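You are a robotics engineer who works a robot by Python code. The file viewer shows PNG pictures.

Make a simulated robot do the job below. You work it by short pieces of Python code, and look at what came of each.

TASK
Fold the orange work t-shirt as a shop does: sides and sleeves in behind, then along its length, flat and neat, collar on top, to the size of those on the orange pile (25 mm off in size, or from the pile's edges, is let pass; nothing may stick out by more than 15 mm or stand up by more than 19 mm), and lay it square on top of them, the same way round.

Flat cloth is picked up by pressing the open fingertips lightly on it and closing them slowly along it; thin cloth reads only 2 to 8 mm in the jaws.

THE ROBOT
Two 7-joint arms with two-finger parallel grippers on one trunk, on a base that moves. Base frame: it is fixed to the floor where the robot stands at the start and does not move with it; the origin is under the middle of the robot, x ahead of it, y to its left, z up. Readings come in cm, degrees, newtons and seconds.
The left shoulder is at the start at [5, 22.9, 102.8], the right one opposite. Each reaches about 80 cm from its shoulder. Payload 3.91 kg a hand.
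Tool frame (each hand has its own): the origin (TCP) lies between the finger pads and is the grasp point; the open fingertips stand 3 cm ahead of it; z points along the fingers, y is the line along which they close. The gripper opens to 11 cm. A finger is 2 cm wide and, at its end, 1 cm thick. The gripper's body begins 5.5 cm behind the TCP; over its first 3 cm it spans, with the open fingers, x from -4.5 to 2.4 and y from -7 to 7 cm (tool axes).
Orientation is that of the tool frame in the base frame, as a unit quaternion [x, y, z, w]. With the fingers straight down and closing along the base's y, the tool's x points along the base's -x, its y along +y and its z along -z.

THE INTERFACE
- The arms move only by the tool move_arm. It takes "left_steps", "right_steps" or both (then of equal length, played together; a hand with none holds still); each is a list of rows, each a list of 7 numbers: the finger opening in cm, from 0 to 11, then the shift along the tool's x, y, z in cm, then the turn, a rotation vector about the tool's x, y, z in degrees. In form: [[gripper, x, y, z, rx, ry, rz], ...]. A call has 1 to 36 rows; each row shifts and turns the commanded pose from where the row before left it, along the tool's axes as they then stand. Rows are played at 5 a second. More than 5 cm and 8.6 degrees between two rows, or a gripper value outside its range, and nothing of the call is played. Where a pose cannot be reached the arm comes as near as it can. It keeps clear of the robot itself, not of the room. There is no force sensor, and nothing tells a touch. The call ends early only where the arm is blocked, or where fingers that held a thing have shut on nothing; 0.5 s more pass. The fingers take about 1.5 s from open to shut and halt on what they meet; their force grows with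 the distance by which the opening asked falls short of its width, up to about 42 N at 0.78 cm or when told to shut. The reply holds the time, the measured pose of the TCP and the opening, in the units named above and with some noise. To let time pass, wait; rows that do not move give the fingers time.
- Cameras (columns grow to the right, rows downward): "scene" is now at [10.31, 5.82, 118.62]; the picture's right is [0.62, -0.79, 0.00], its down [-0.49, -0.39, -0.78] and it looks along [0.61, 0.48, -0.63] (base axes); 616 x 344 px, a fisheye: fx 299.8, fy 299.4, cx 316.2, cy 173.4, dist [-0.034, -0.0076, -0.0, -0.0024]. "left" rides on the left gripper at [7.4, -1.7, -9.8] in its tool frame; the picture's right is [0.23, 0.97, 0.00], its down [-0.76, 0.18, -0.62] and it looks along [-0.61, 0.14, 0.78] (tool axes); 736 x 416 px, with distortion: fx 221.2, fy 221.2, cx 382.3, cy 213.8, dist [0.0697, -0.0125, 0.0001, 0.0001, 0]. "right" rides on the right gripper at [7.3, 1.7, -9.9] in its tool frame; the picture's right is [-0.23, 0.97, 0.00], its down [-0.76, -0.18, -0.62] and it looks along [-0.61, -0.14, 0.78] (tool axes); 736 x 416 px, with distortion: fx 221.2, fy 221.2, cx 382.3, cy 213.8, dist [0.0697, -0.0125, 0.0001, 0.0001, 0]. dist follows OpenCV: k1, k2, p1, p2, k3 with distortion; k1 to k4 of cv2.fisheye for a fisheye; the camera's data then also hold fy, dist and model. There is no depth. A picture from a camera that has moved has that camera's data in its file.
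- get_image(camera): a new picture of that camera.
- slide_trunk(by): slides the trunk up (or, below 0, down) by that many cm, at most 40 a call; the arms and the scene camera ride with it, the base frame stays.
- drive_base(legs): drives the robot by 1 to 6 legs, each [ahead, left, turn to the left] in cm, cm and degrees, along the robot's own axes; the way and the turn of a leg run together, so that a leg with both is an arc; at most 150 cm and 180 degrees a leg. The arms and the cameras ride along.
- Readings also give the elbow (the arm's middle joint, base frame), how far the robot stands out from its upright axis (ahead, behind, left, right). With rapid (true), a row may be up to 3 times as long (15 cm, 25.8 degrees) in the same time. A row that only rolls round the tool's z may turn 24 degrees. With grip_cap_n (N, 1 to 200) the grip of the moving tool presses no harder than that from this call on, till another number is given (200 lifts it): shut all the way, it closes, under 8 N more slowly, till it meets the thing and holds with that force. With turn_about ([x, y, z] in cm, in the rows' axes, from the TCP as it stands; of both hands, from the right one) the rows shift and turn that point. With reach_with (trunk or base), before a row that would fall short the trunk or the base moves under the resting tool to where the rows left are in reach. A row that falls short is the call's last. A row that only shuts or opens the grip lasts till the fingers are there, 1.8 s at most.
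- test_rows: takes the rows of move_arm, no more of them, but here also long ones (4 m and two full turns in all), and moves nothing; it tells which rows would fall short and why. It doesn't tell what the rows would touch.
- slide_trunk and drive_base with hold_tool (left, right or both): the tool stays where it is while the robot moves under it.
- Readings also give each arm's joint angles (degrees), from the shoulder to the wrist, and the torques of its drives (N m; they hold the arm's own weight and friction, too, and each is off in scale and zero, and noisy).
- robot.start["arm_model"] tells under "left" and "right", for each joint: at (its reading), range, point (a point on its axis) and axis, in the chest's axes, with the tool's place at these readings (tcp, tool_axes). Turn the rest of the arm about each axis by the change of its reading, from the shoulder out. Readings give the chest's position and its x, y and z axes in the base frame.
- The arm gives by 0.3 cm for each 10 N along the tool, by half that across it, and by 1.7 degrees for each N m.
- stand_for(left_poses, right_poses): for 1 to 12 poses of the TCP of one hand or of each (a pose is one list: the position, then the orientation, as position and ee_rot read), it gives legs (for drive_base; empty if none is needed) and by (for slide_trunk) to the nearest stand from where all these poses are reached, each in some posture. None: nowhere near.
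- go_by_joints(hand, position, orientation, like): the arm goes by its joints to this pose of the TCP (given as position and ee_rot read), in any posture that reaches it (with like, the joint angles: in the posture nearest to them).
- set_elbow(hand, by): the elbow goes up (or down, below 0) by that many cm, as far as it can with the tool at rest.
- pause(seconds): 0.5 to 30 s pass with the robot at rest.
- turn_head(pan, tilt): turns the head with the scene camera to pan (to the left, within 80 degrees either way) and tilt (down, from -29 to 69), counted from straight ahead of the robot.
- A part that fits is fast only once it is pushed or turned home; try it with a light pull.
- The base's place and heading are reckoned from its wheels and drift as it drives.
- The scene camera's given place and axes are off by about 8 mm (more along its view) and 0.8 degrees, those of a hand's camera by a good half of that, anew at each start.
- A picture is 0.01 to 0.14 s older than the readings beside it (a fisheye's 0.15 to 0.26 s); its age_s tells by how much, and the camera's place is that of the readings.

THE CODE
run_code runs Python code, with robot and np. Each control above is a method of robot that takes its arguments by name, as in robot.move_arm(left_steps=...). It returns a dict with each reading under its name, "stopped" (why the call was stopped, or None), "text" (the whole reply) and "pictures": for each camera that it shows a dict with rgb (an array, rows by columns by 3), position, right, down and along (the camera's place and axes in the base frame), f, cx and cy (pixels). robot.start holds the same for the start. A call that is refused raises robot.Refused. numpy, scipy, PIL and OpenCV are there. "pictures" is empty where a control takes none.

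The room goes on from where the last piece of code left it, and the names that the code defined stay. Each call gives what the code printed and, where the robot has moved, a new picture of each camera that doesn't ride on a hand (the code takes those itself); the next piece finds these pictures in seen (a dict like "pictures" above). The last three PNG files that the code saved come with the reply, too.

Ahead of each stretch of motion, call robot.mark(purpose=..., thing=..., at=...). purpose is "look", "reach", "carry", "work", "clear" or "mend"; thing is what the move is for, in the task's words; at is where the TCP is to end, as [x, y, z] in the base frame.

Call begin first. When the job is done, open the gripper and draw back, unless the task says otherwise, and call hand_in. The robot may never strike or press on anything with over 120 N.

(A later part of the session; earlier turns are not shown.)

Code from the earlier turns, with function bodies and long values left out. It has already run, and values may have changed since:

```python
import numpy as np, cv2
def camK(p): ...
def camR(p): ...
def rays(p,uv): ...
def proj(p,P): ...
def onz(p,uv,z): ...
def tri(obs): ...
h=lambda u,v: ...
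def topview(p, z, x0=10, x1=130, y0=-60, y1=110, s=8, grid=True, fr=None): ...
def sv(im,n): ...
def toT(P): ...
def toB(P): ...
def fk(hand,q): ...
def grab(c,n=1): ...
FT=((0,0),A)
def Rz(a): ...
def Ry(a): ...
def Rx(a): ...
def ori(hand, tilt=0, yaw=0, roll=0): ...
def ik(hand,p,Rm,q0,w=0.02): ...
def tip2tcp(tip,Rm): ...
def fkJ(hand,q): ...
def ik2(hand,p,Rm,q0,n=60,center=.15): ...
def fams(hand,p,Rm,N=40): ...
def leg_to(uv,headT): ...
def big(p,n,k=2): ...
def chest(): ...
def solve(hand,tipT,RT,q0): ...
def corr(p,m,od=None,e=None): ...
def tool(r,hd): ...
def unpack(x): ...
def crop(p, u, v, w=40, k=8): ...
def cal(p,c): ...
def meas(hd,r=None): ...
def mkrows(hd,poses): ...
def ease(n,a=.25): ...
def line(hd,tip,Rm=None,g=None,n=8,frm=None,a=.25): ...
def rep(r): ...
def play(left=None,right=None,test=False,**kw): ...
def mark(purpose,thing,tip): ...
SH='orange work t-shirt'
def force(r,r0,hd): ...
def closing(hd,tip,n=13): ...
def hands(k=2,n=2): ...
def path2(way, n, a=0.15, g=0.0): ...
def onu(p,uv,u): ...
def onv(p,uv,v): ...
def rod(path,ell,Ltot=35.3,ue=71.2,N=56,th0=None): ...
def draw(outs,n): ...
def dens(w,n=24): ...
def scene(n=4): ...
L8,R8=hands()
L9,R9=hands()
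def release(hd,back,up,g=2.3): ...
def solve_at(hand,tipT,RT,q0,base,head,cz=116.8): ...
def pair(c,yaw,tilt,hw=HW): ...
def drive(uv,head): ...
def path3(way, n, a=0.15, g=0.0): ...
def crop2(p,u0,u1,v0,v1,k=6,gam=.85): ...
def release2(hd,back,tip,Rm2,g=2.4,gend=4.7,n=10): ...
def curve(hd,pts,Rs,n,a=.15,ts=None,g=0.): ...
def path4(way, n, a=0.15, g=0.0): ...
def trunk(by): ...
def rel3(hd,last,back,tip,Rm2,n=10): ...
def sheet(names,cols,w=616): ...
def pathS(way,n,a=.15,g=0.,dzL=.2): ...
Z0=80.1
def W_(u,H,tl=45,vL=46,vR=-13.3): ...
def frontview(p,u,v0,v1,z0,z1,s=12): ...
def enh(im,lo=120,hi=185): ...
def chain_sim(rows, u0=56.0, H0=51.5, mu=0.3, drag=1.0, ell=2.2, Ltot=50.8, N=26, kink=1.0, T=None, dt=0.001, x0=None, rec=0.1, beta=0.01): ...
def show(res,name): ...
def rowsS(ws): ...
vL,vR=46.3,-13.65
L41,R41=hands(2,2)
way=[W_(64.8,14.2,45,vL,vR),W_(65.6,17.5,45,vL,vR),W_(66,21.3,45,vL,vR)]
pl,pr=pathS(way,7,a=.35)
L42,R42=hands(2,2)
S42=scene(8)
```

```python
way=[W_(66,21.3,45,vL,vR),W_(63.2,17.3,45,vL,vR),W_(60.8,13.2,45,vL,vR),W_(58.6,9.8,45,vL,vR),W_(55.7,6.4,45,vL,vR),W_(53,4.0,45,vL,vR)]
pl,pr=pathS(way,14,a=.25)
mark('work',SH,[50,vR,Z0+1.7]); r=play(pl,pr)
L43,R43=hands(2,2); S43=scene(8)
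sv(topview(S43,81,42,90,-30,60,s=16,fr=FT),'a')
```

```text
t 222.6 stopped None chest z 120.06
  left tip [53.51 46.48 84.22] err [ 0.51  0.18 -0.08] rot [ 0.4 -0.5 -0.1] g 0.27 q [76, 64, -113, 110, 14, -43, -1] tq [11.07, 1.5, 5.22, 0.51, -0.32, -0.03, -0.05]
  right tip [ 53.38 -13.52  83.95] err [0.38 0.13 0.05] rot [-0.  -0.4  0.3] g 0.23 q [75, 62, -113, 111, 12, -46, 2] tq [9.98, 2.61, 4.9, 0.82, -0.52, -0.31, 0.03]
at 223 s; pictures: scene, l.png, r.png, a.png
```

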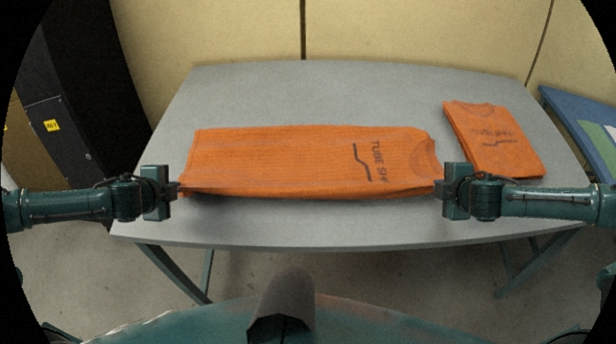

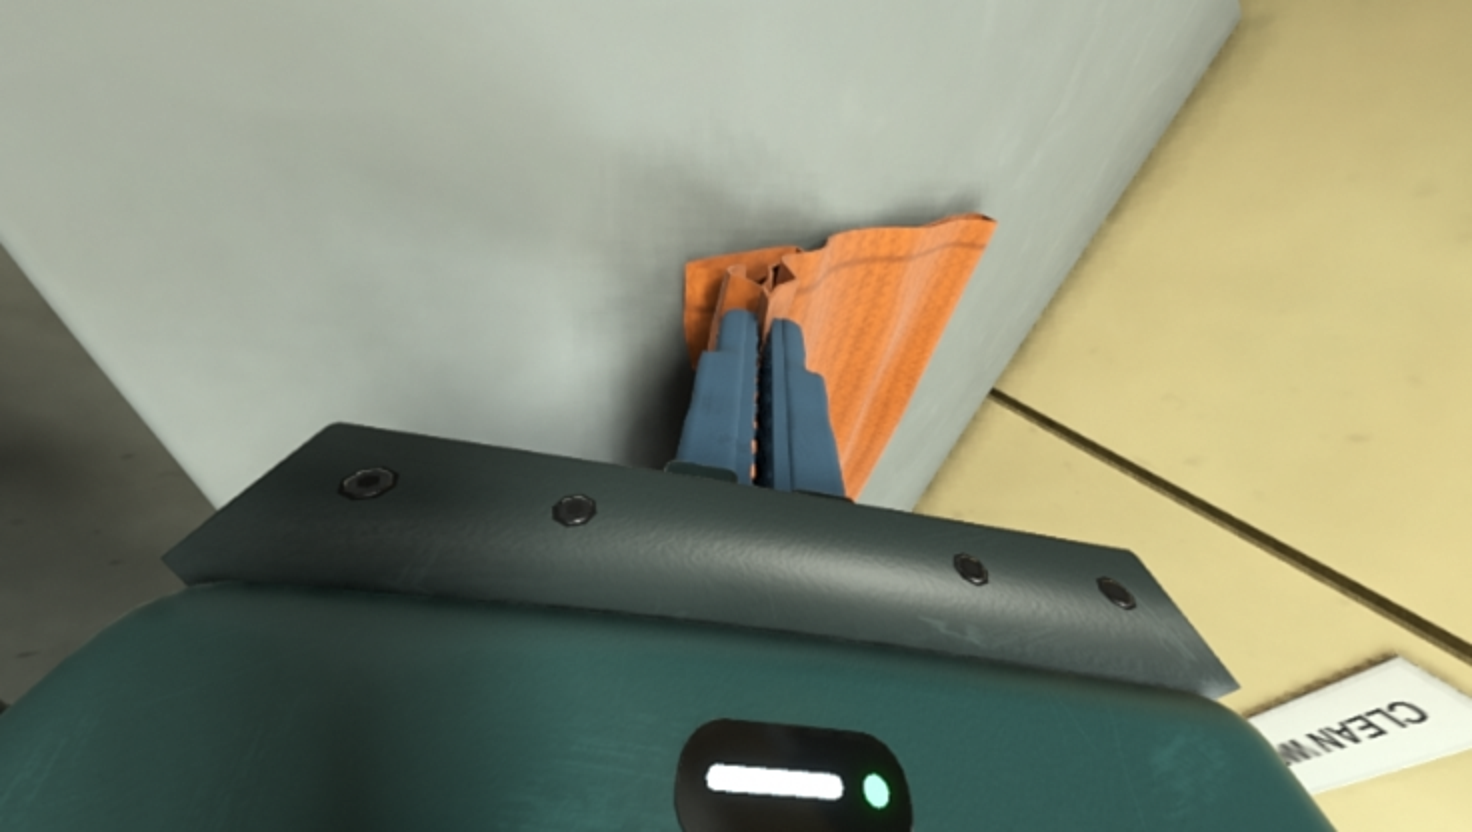

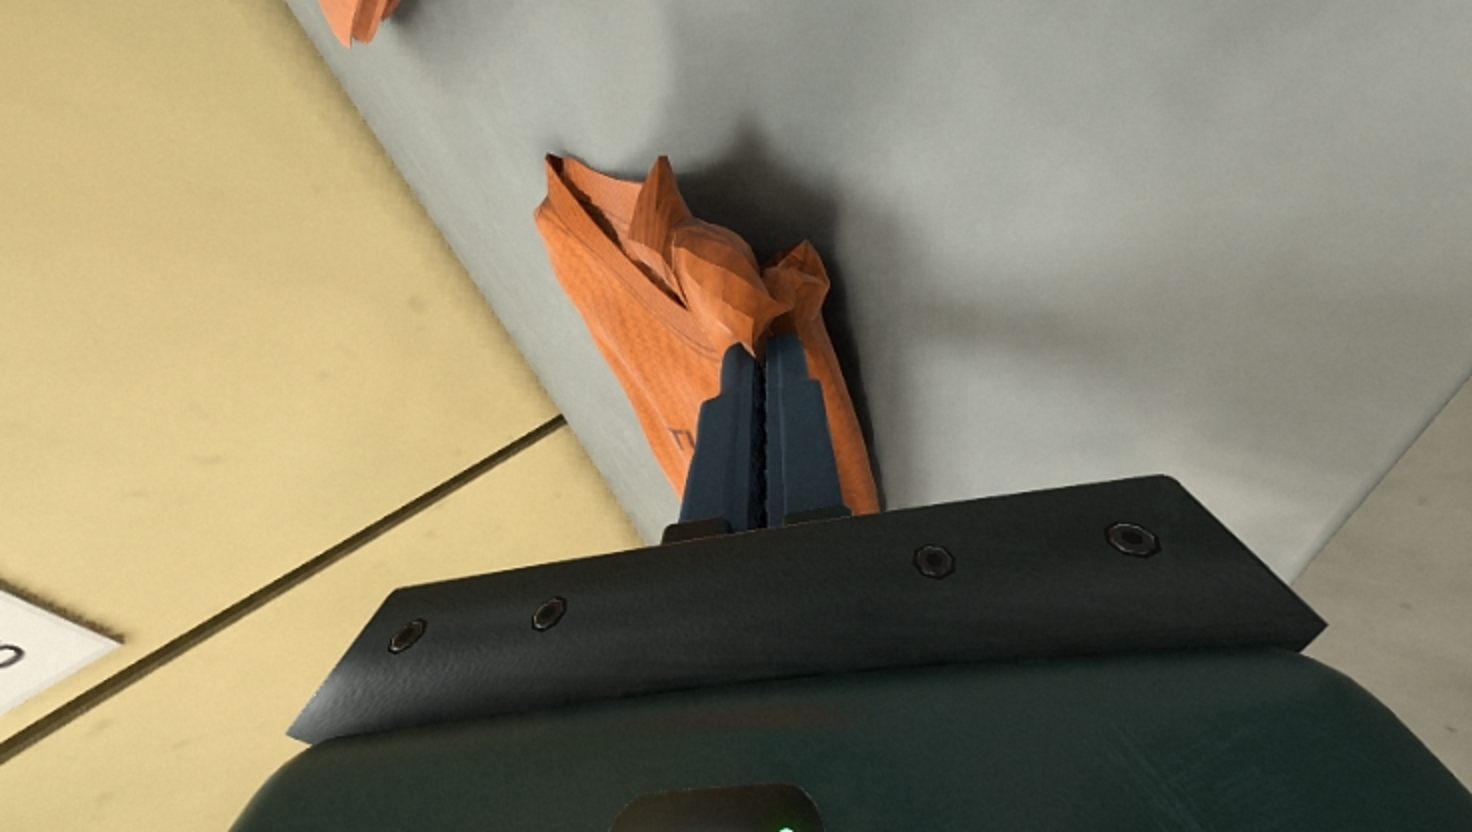

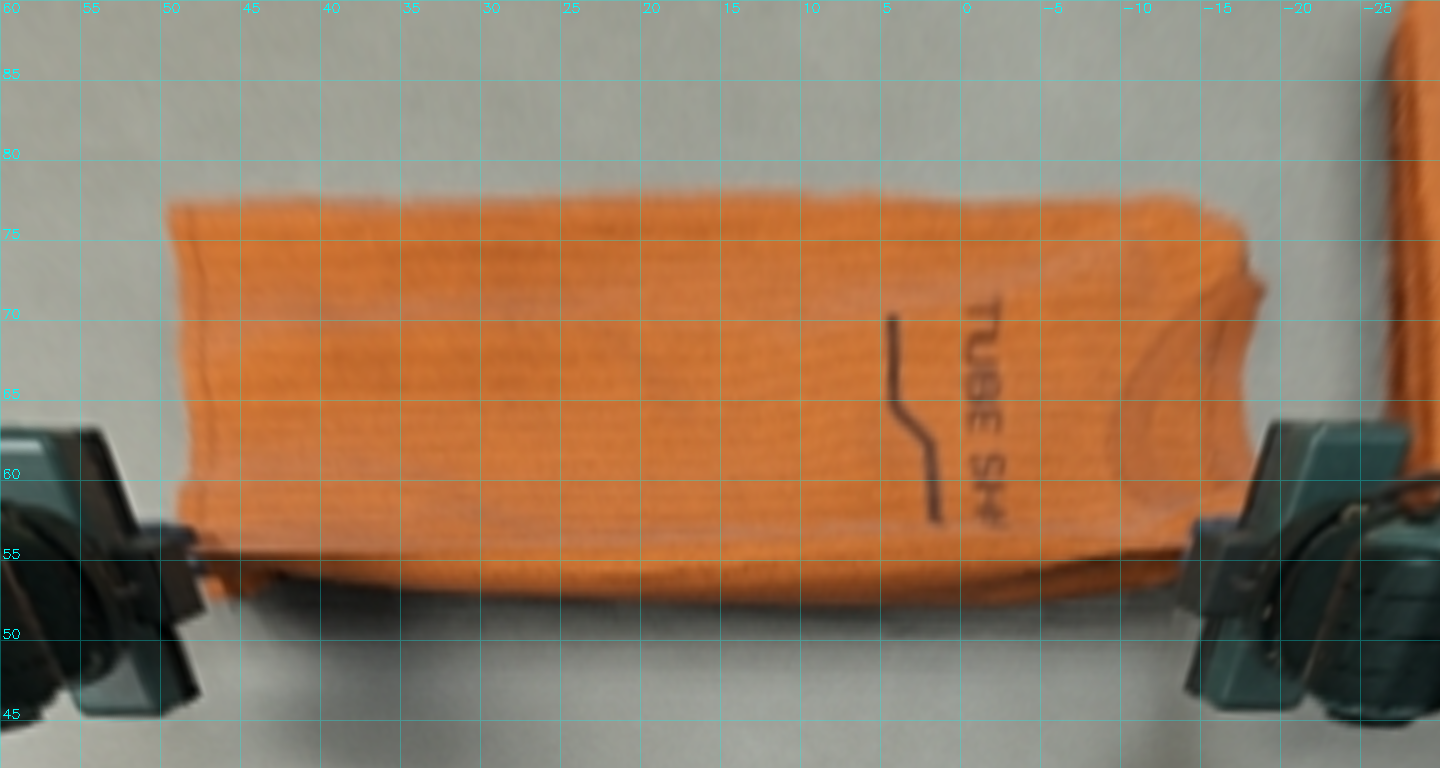

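```python
L43=cal(grab('left',6),'left')
sv(crop2(L43,660,880,200,400,k=12,gam=.75),'l')
sv(crop2(S43,320,520,340,420,k=12,gam=.6),'s')
for z in (80.2,80.8): print(toT(onz(L43,[h(685,262),h(686,330),h(697,368),h(800,248),h(828,238),h(997,220)],z)).round(1).tolist())
sv(np.hstack([crop2(R8,640,860,200,400,k=6,gam=.75)[:,::-1],crop2(R9,640,860,200,400,k=6,gam=.75)[:,::-1]]),'b')
```

```text
[[53.7, 47.4, 80.2], [54.1, 44.8, 80.2], [54.9, 42.8, 80.2], [59.9, 47.6, 80.2], [61.8, 47.9, 80.2], [83.1, 48.0, 80.2]]
[[53.2, 47.7, 80.8], [53.6, 45.2, 80.8], [54.4, 43.3, 80.8], [59.1, 47.8, 80.8], [60.9, 48.1, 80.8], [81.1, 48.3, 80.8]]
at 223 s; pictures: l.png, s.png, b.png
```

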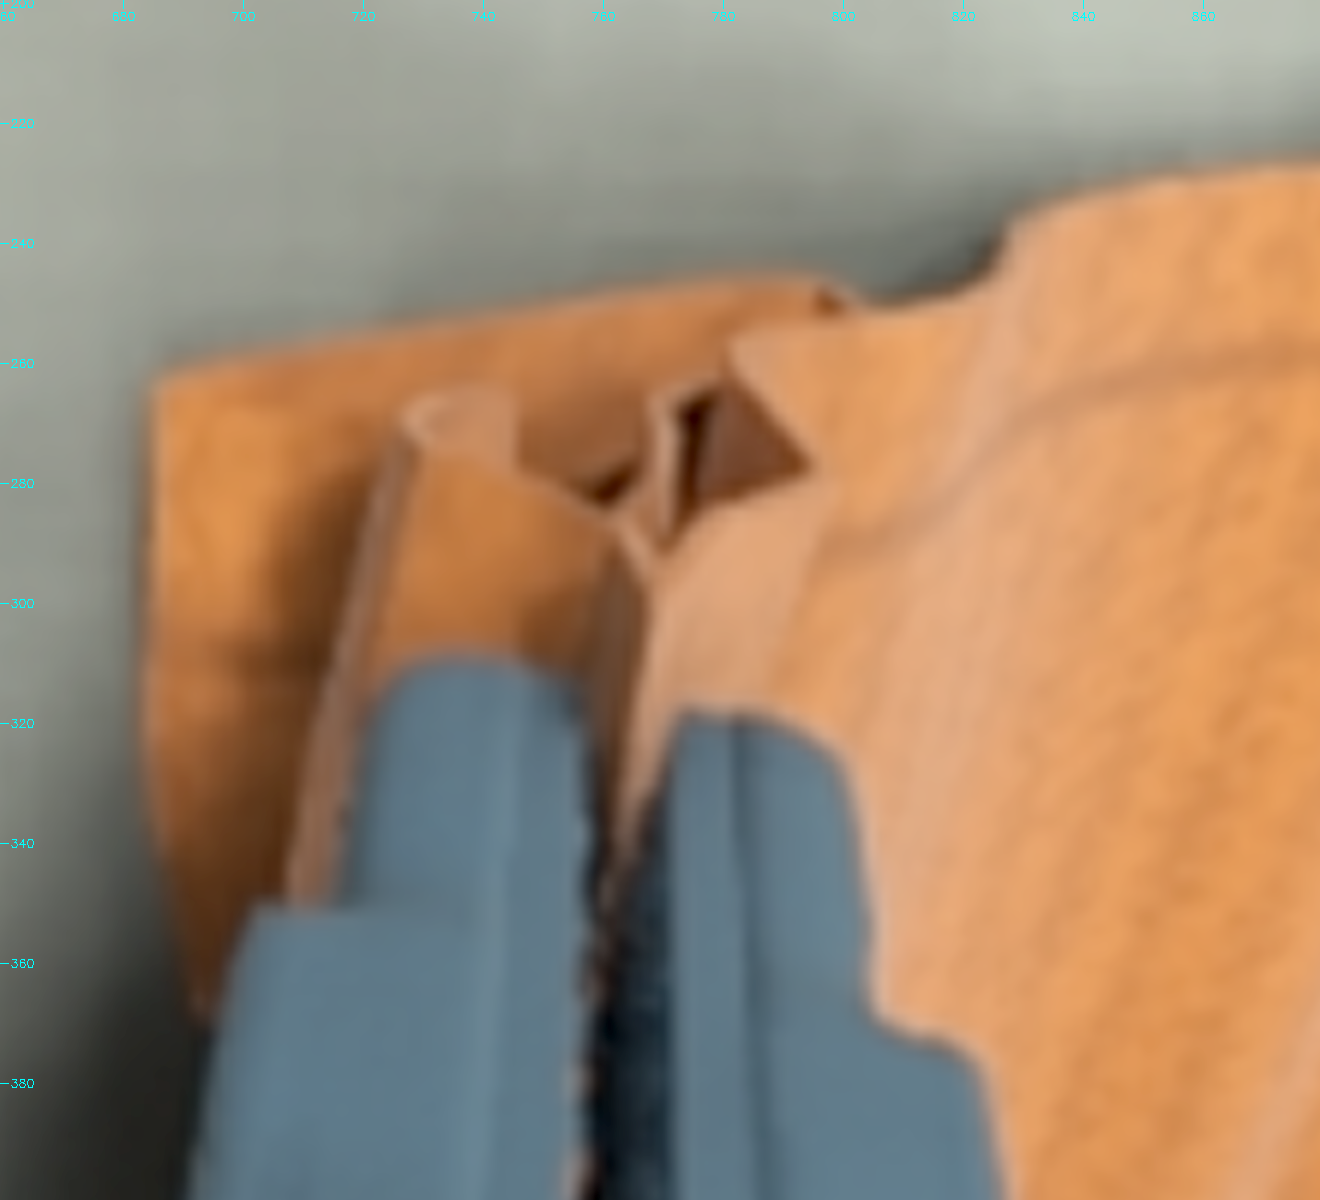

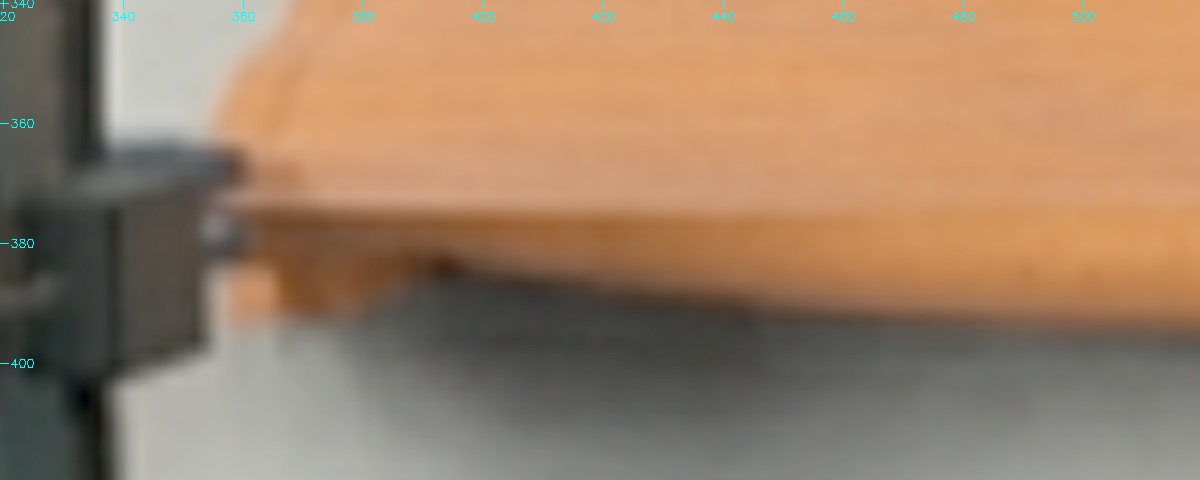

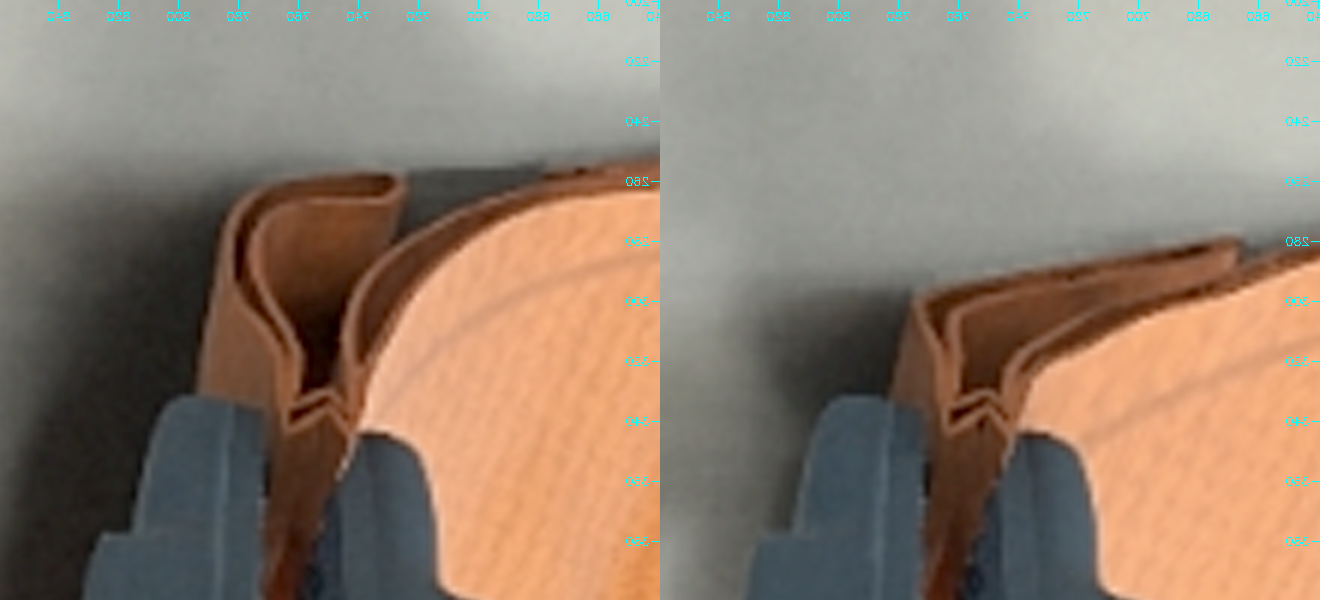

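```python
up=[W_(53,4,45,vL,vR),W_(55,7.6,46,vL,vR),W_(58,10.5,48,vL,vR),W_(61,11.2,50,vL,vR)]
dn=[W_(61,11.2,50,vL,vR),W_(57.5,9.3,50,vL,vR),W_(53.5,7.0,49,vL,vR),W_(50,4.4,47,vL,vR)]
a=pathS(up,8,a=.3); b=pathS(dn,10,a=.25)
mark('mend',SH,b[1][-1][0]); r=play(a[0]+b[0],a[1]+b[1])
L44=cal(grab('left',5),'left'); R44=cal(grab('right',3),'right'); S44=scene(8)
sv(crop2(L44,640,1040,160,400,k=7,gam=.75),'l'); big(R44,'r',2)
sv(topview(S44,81,40,88,-30,60,s=16,fr=FT),'a')
```

```text
t 226.8 stopped None chest z 120.05
  left tip [50.55 46.48 84.59] err [ 0.55  0.18 -0.11] rot [ 0.2 -0.6 -0.3] g 0.27 q [74, 69, -114, 116, 5, -45, 4] tq [8.87, 1.85, 5.19, 1.07, -0.53, -0.13, 0.02]
  right tip [ 50.42 -13.49  84.27] err [ 0.42  0.16 -0.03] rot [ 0.  -0.3  0.4] g 0.23 q [73, 66, -113, 118, 5, -50, 6] tq [8.65, 2.74, 4.73, 1.12, -0.57, -0.3, 0.05]
at 227 s; pictures: scene, l.png, r.png, a.png
```

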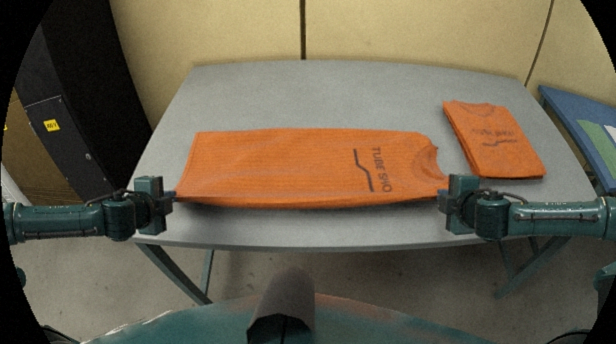

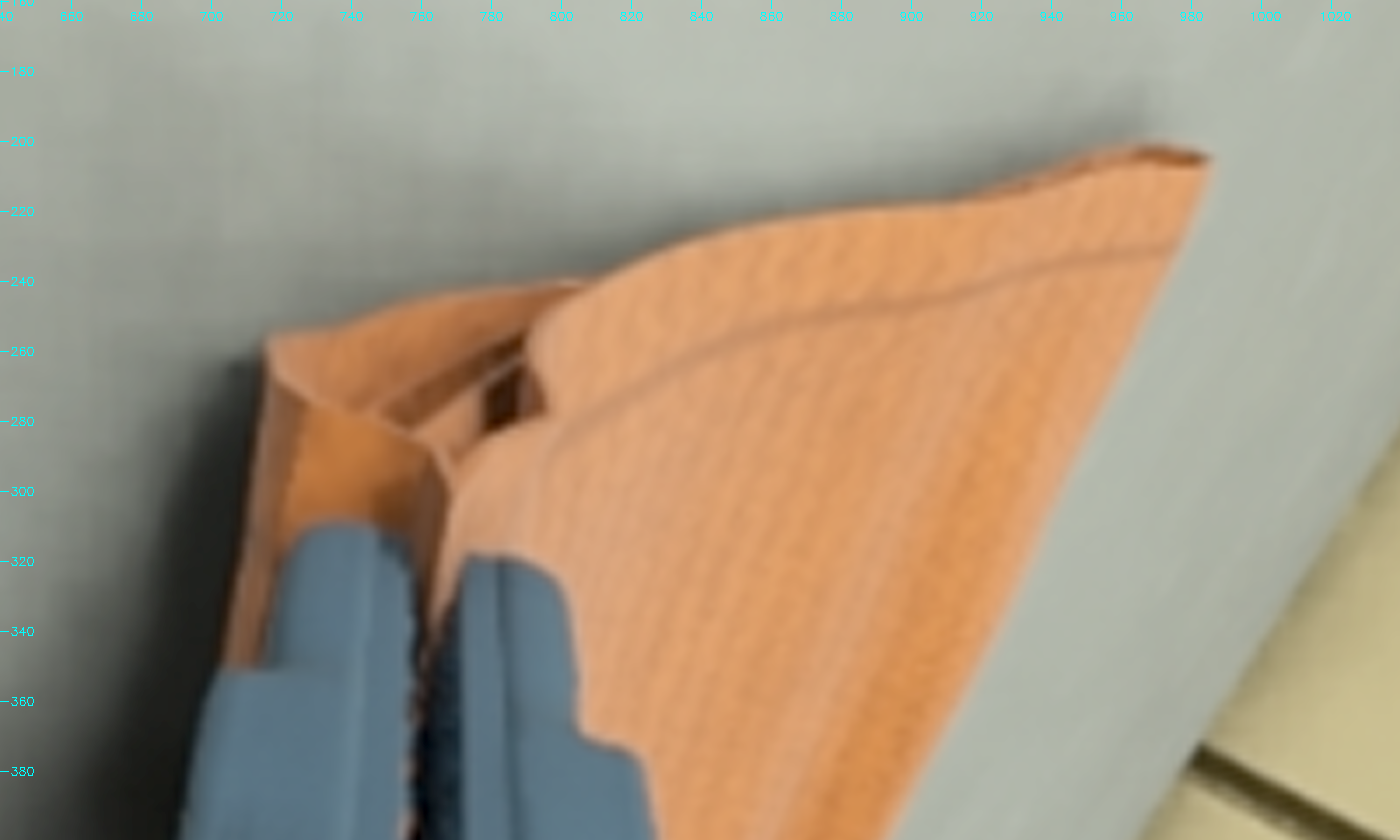

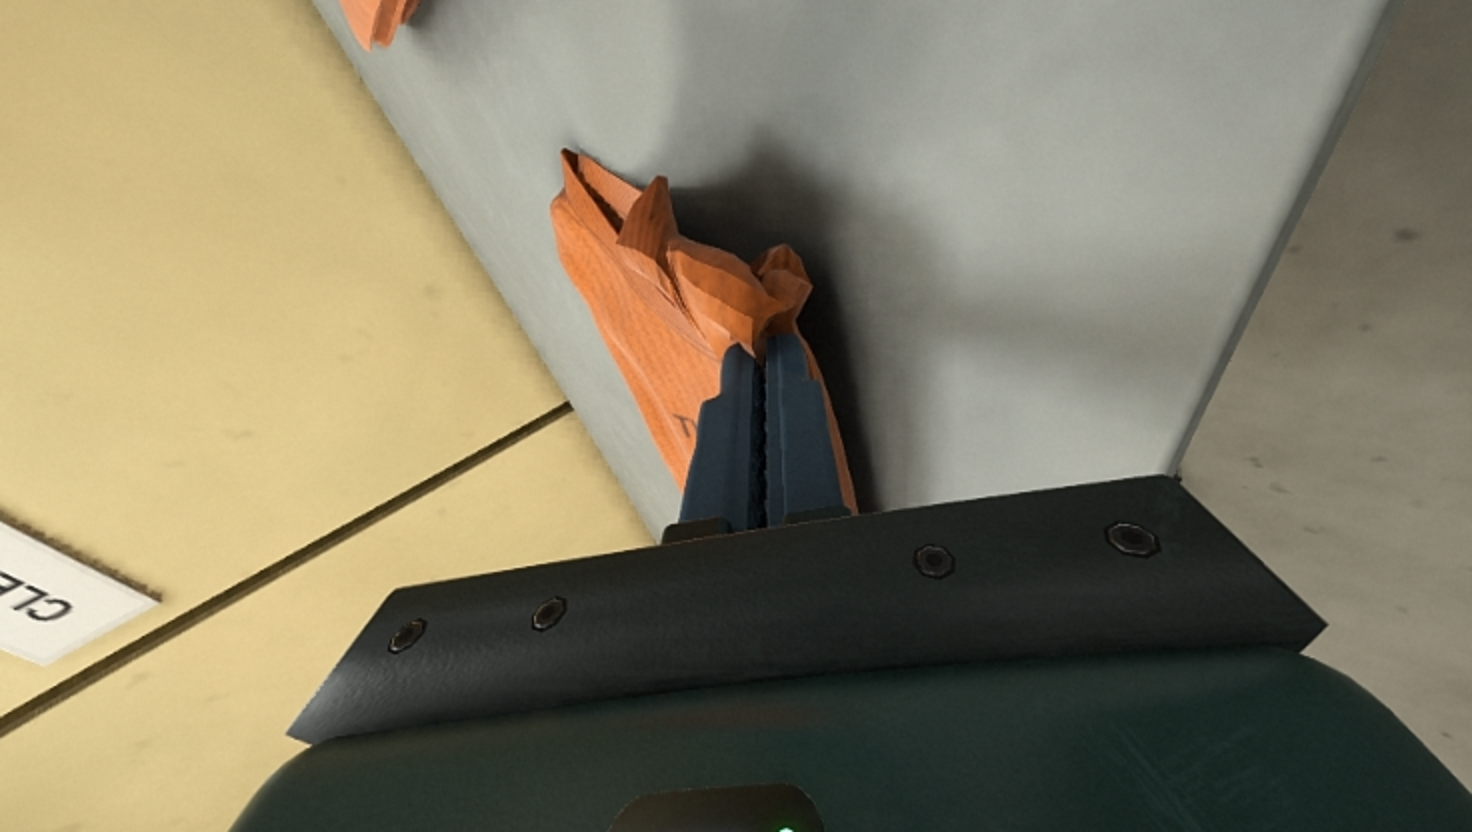

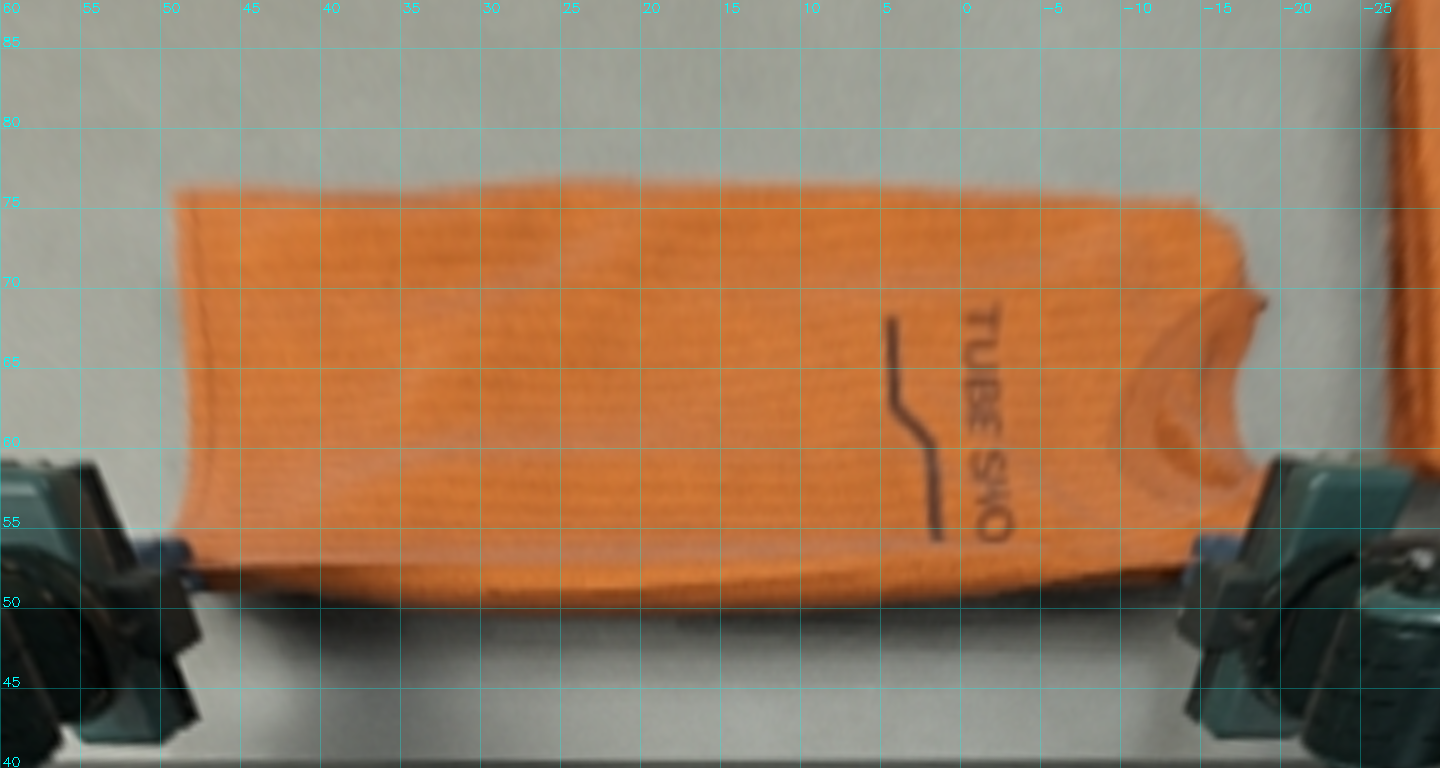

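```python
way=[W_(50,4.4,47,vL,vR),W_(49.1,2.9,53,vL,vR),W_(48.5,1.7,58,vL,vR)]
pl,pr=pathS(way,6,a=.3)
def relo(hd,last,tip,Rm2,n=11):
    t,Rm,_=last; b=np.array([-4.2,0,0])
    out=[(t+[0,0,.25],Rm,1.3),(t+b*.08+[0,0,.6],Rm,2.1),(t+b*.3+[0,0,.7],Rm,2.1),(t+b*.62+[0,0,1.0],Rm,2.1),(t+b*.95+[0,0,2.2],Rm,2.2)]
    return out+line(hd,tip,Rm2,4.7,n=n,frm=out[-1],a=.2)
ql=relo('left',pl[-1],[52,44,98],ori('left',12,-8),12); qr=relo('right',pr[-1],[50,-12,98],ori('right',12,-8),12)
t=play(pl+ql,pr+qr,test=True)
if 'every row' in t['text']:
    mark('work',SH,pr[-1][0]); r=play(pl,pr); L45,R45=hands(2,2); S45=scene(4); sv(topview(S45,81,40,88,-30,60,s=16,fr=FT),'a')
```

```text
every row is in reach
t 228.5 stopped None chest z 120.05
  left tip [49.04 46.48 81.89] err [ 0.54  0.18 -0.11] rot [ 0.2 -0.3 -0.4] g 0.27 q [60, 68, -111, 114, -24, -50, 24] tq [8.0, 3.57, 4.52, 1.67, -0.48, -0.54, -0.04]
  right tip [ 48.87 -13.49  81.62] err [0.37 0.16 0.02] rot [-0.1 -0.5  0.5] g 0.23 q [59, 64, -112, 115, -23, -55, 24] tq [6.98, 4.08, 3.88, 1.63, -0.74, -0.61, 0.09]
at 229 s; pictures: scene, l.png, r.png, a.png
```

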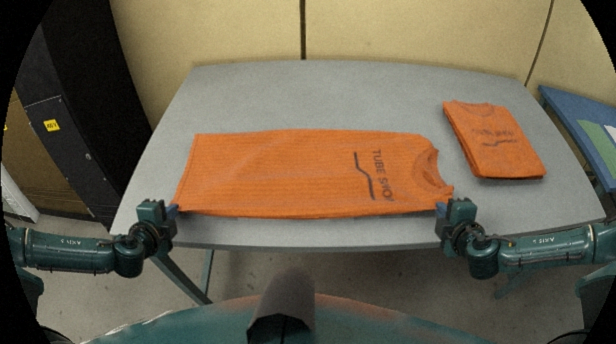

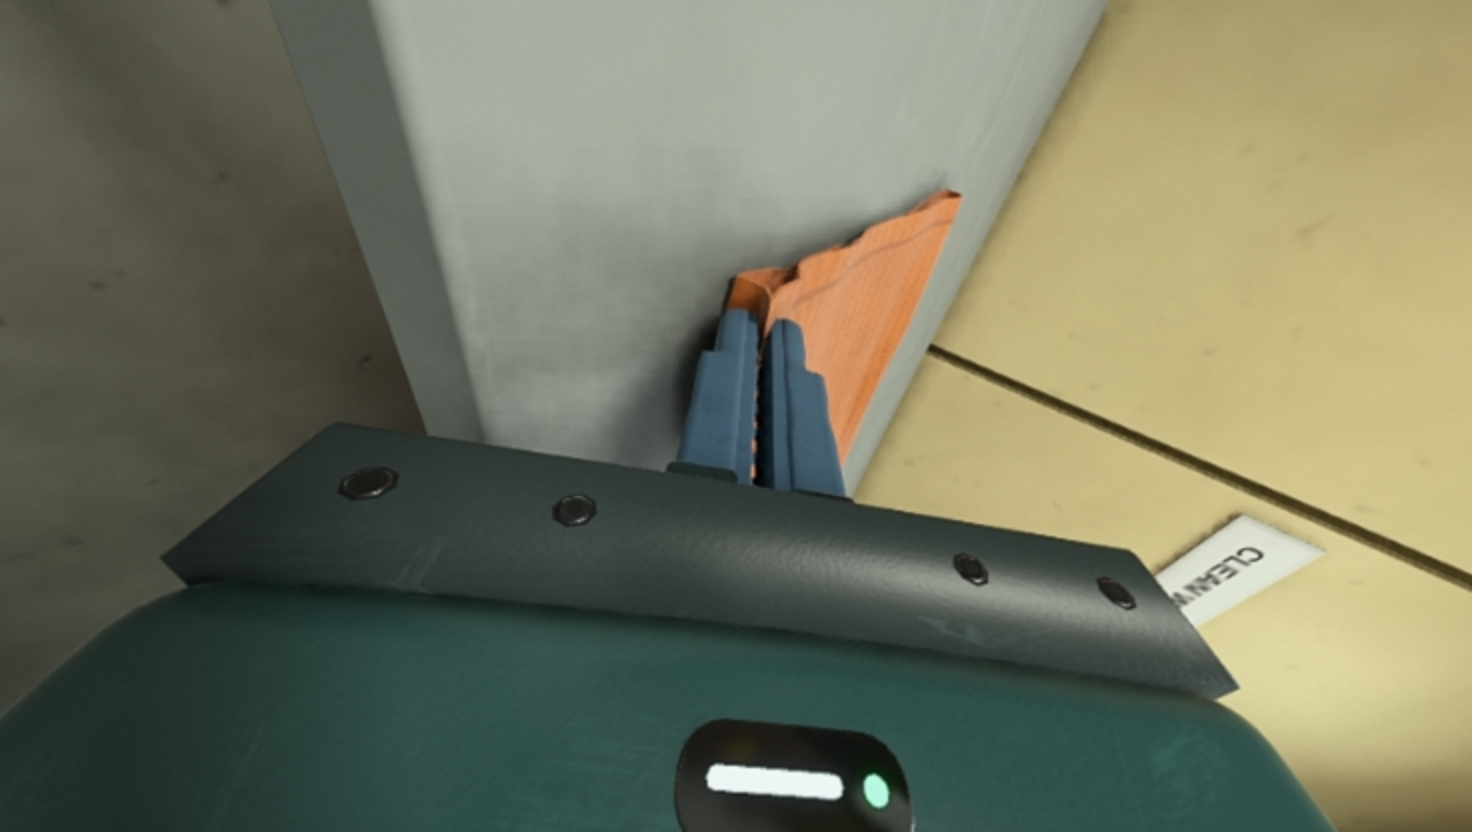

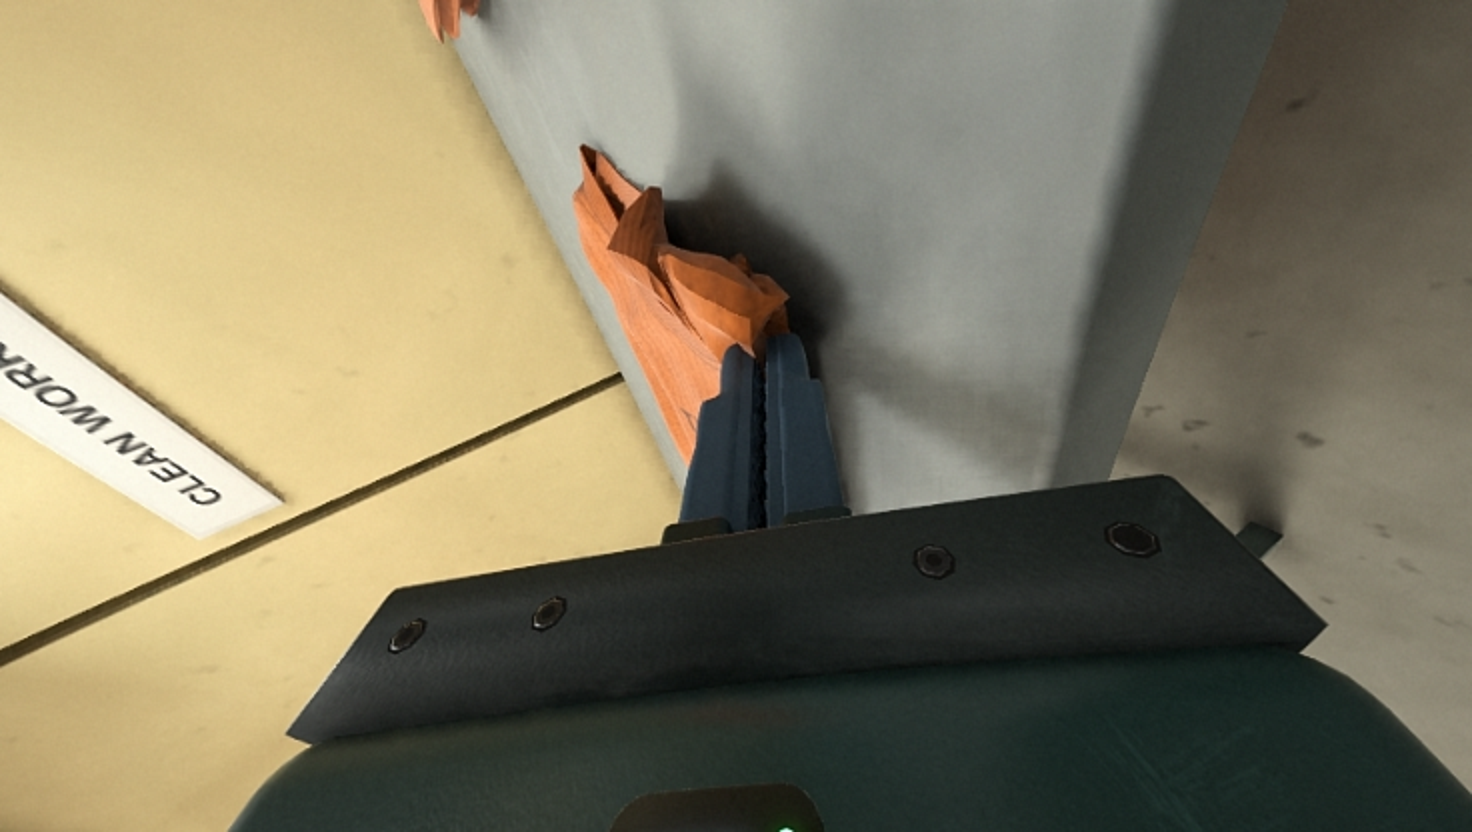

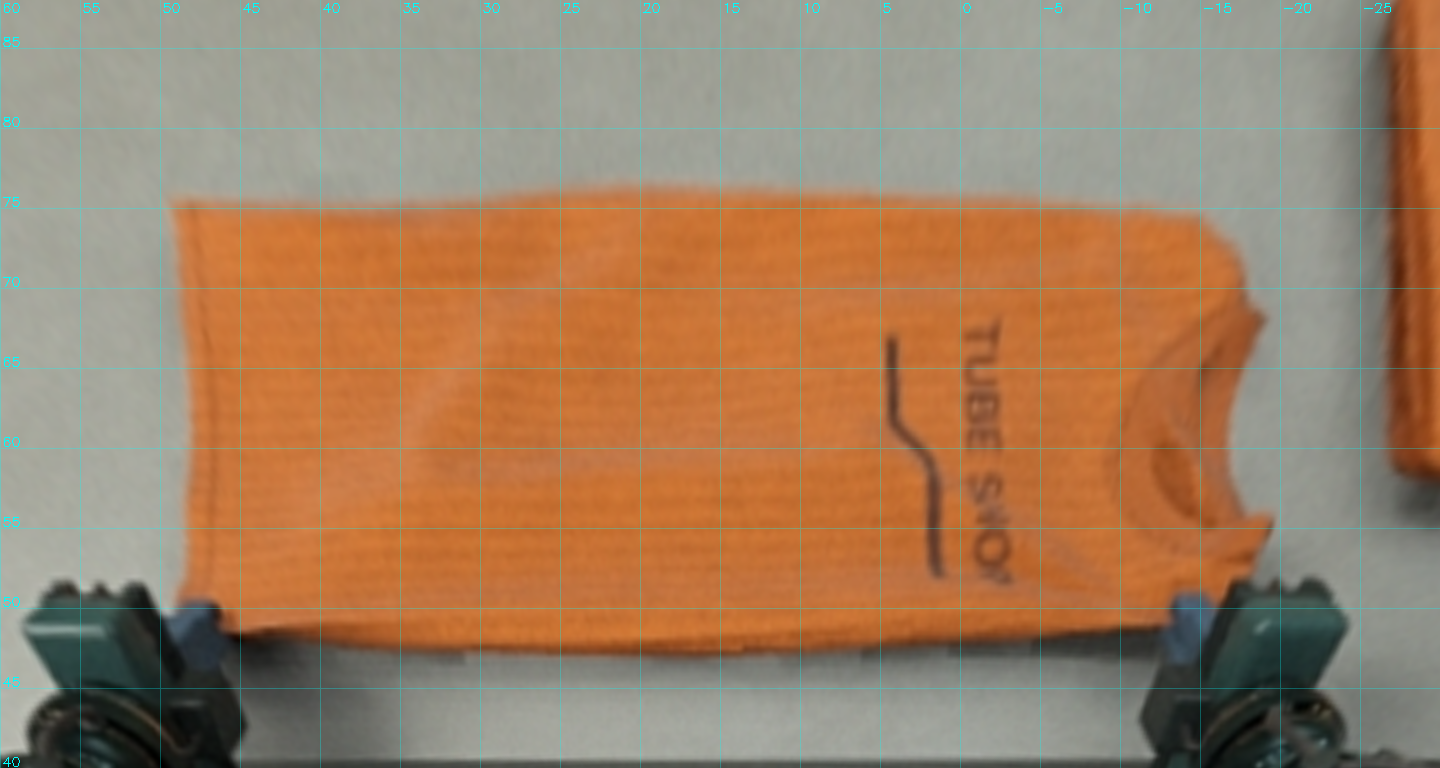

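```python
way=[W_(48.5,1.7,58,vL,vR),W_(52.5,6,53,vL,vR),W_(59,12.3,49,vL,vR),W_(66,19.7,48,vL,vR),W_(71,24.8,48,vL,vR),W_(73.3,26.4,48,vL,vR)]
pl,pr=pathS(way,16,a=.25)
mark('mend',SH,pr[-1][0]); r=play(pl,pr)
L46,R46=hands(2,2); S46=scene(6); sv(topview(S46,80.5,45,88,-30,60,s=16,fr=FT),'a')
```

```text
t 232.1 stopped None chest z 120.01
  left tip [ 73.76  46.33 106.65] err [ 0.46  0.03 -0.05] rot [-0.  -0.3 -0.3] g 0.27 q [102, 44, -109, 73, 72, -42, -48] tq [16.38, -1.52, 6.22, -1.98, -0.42, 0.62, 0.03]
  right tip [ 73.47 -13.31 106.47] err [0.17 0.34 0.17] rot [-0.3 -0.2  0.5] g 0.23 q [102, 42, -108, 76, 68, -44, -43] tq [14.48, -0.51, 6.03, -1.96, -0.69, 0.32, 0.1]
at 233 s; pictures: scene, l.png, r.png, a.png
```

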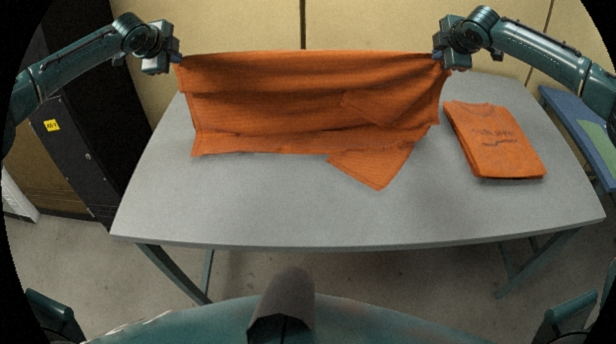

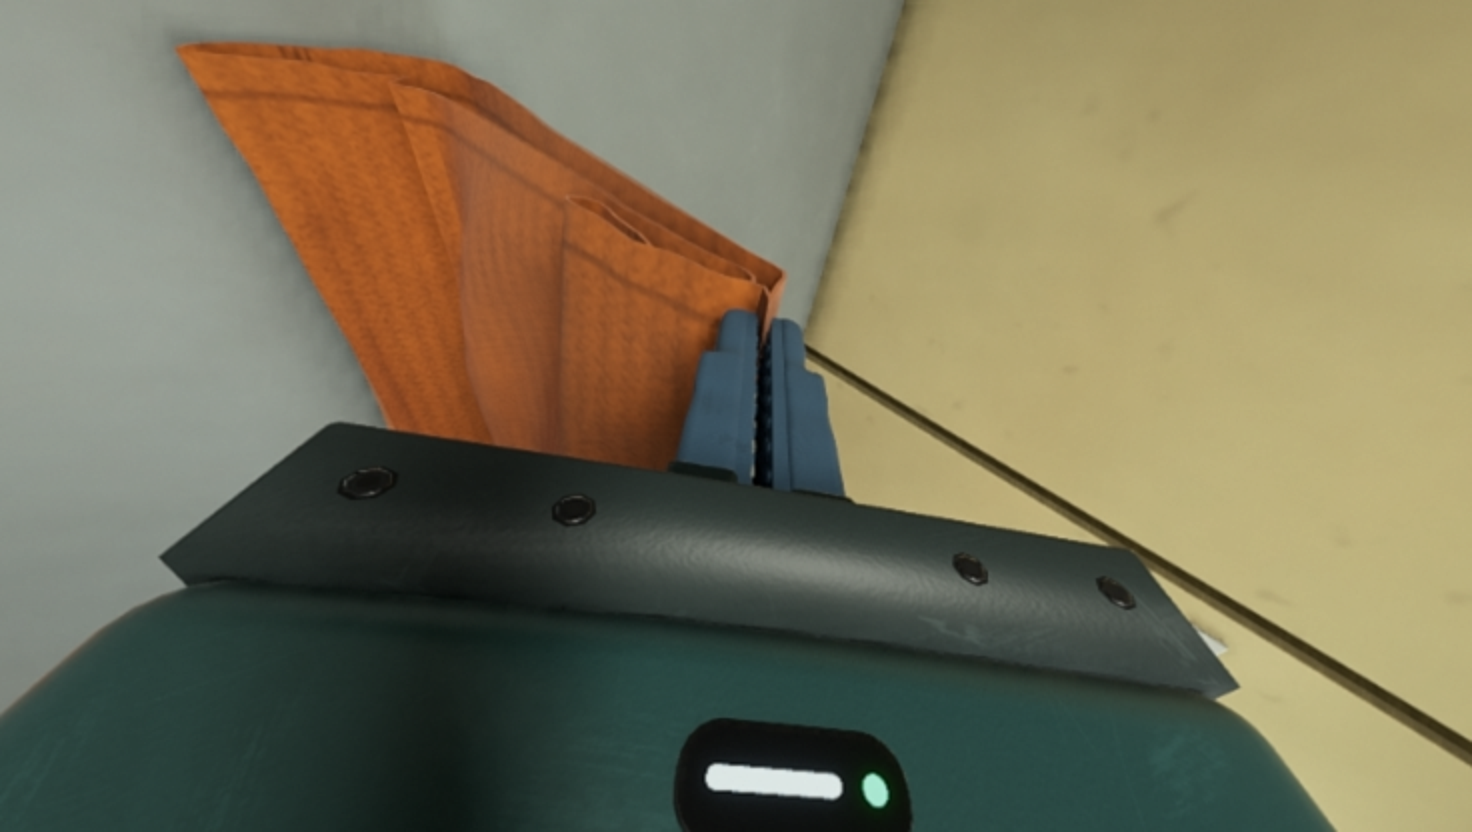

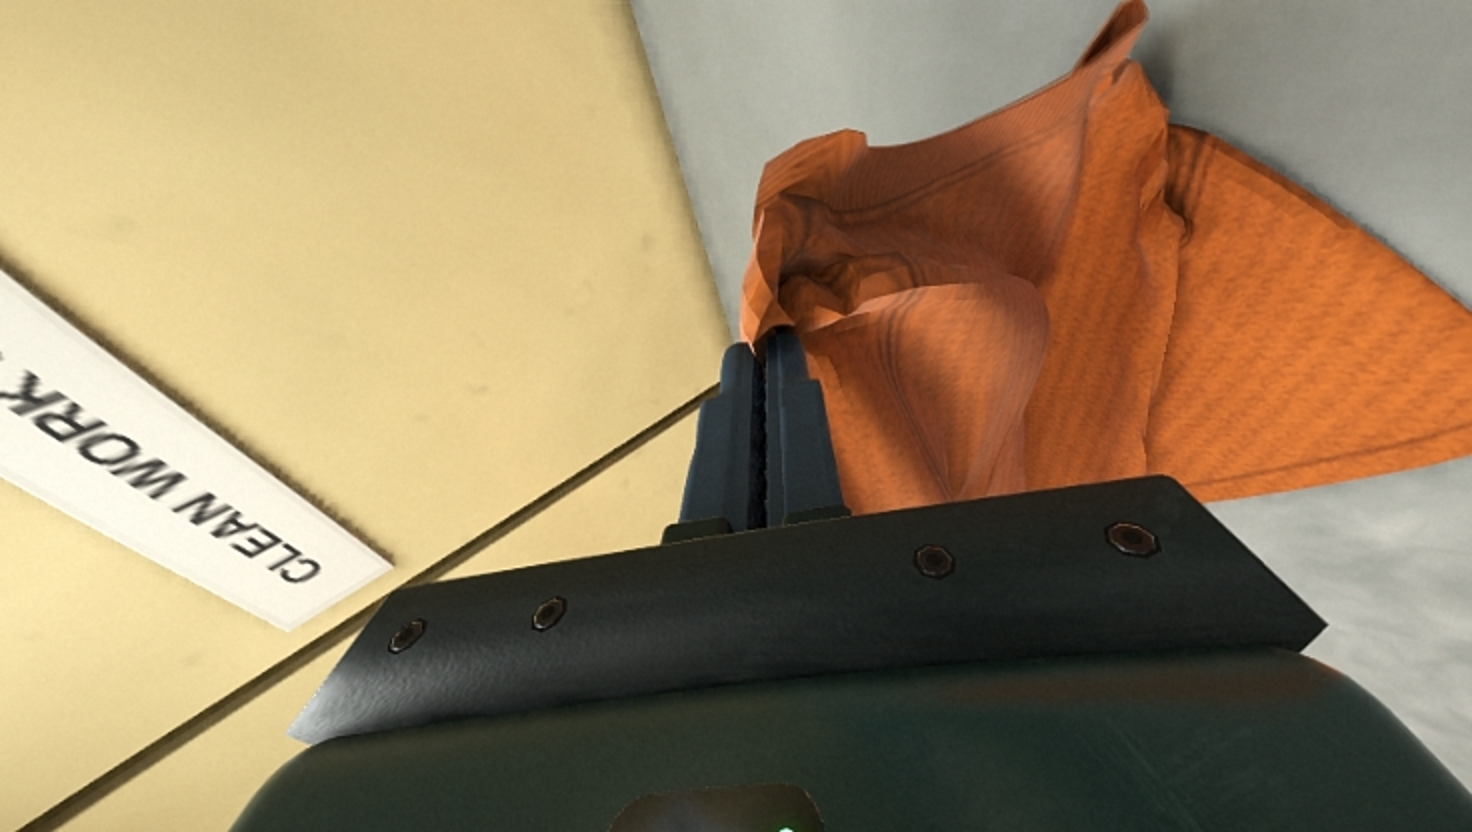

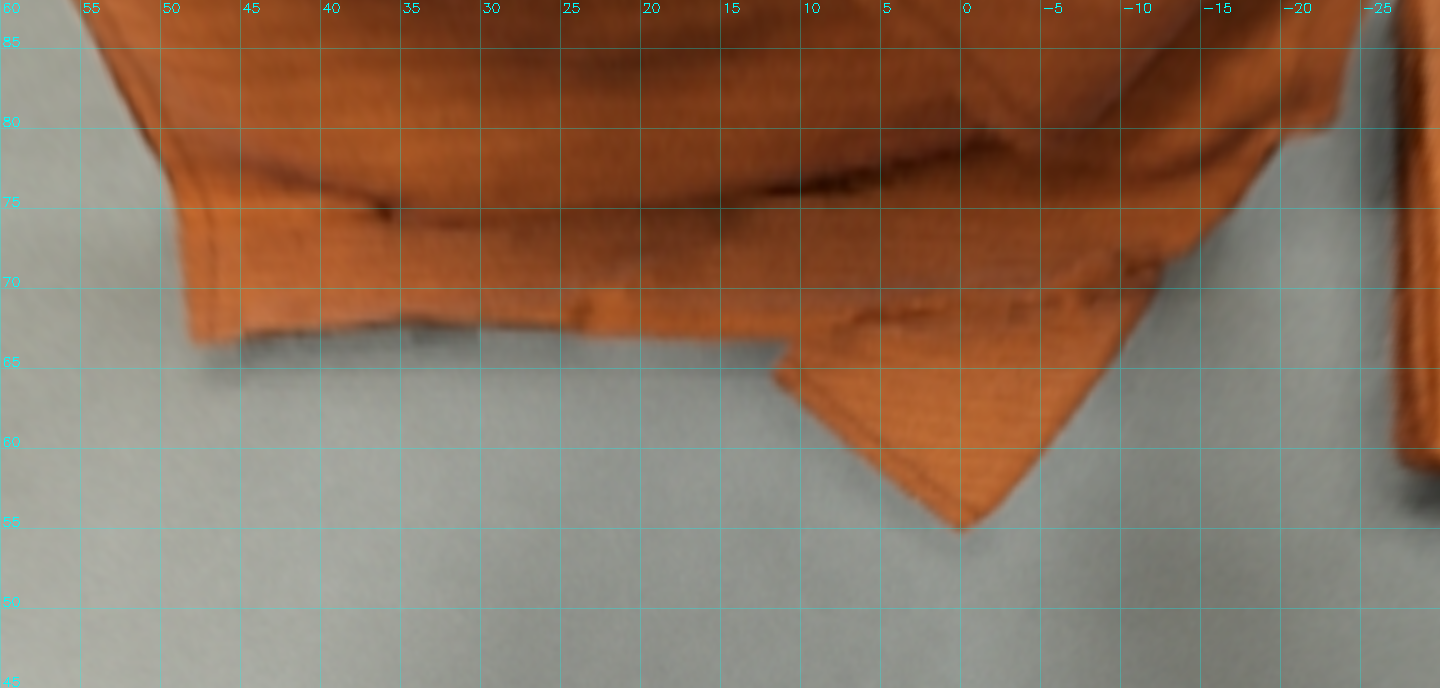

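```python
up=[W_(73.3,26.4,48,vL,vR),W_(75,27.9,48,vL,vR),W_(76.3,28.8,48,vL,vR)]
dn=[W_(76.3,28.8,48,vL,vR),W_(74.2,25.9,48,vL,vR),W_(71.2,22.8,48,vL,vR),W_(67.8,19,48,vL,vR),W_(65.1,14.9,48,vL,vR),W_(63.1,11.5,49,vL,vR),W_(59.9,9.3,50,vL,vR),W_(56.2,7,50,vL,vR),W_(53.3,4.5,50,vL,vR)]
a=pathS(up,4,a=.4); b=pathS(dn,20,a=.15)
mark('work',SH,[51.6,vR,Z0+1.7]); r=play(a[0]+b[0],a[1]+b[1])
L47=cal(grab('left',5),'left'); R47=cal(grab('right',3),'right'); S47=scene(8)
sv(crop2(L47,640,1040,160,400,k=7,gam=.75),'l'); big(R47,'r',2)
sv(topview(S47,81,40,88,-30,60,s=16,fr=FT),'a')
```

```text
t 238.6 stopped None chest z 120.01
  left tip [53.83 46.48 84.66] err [ 0.53  0.18 -0.14] rot [ 0.1 -0.6 -0.2] g 0.27 q [72, 65, -111, 111, 3, -43, 6] tq [10.43, 2.57, 5.52, 0.96, -0.38, -0.29, -0.06]
  right tip [ 53.65 -13.54  84.43] err [0.35 0.11 0.03] rot [ 0.1 -0.2  0.6] g 0.23 q [71, 63, -110, 112, 3, -47, 7] tq [9.61, 2.82, 4.81, 0.9, -0.56, -0.28, 0.01]
at 239 s; pictures: scene, l.png, r.png, a.png
```

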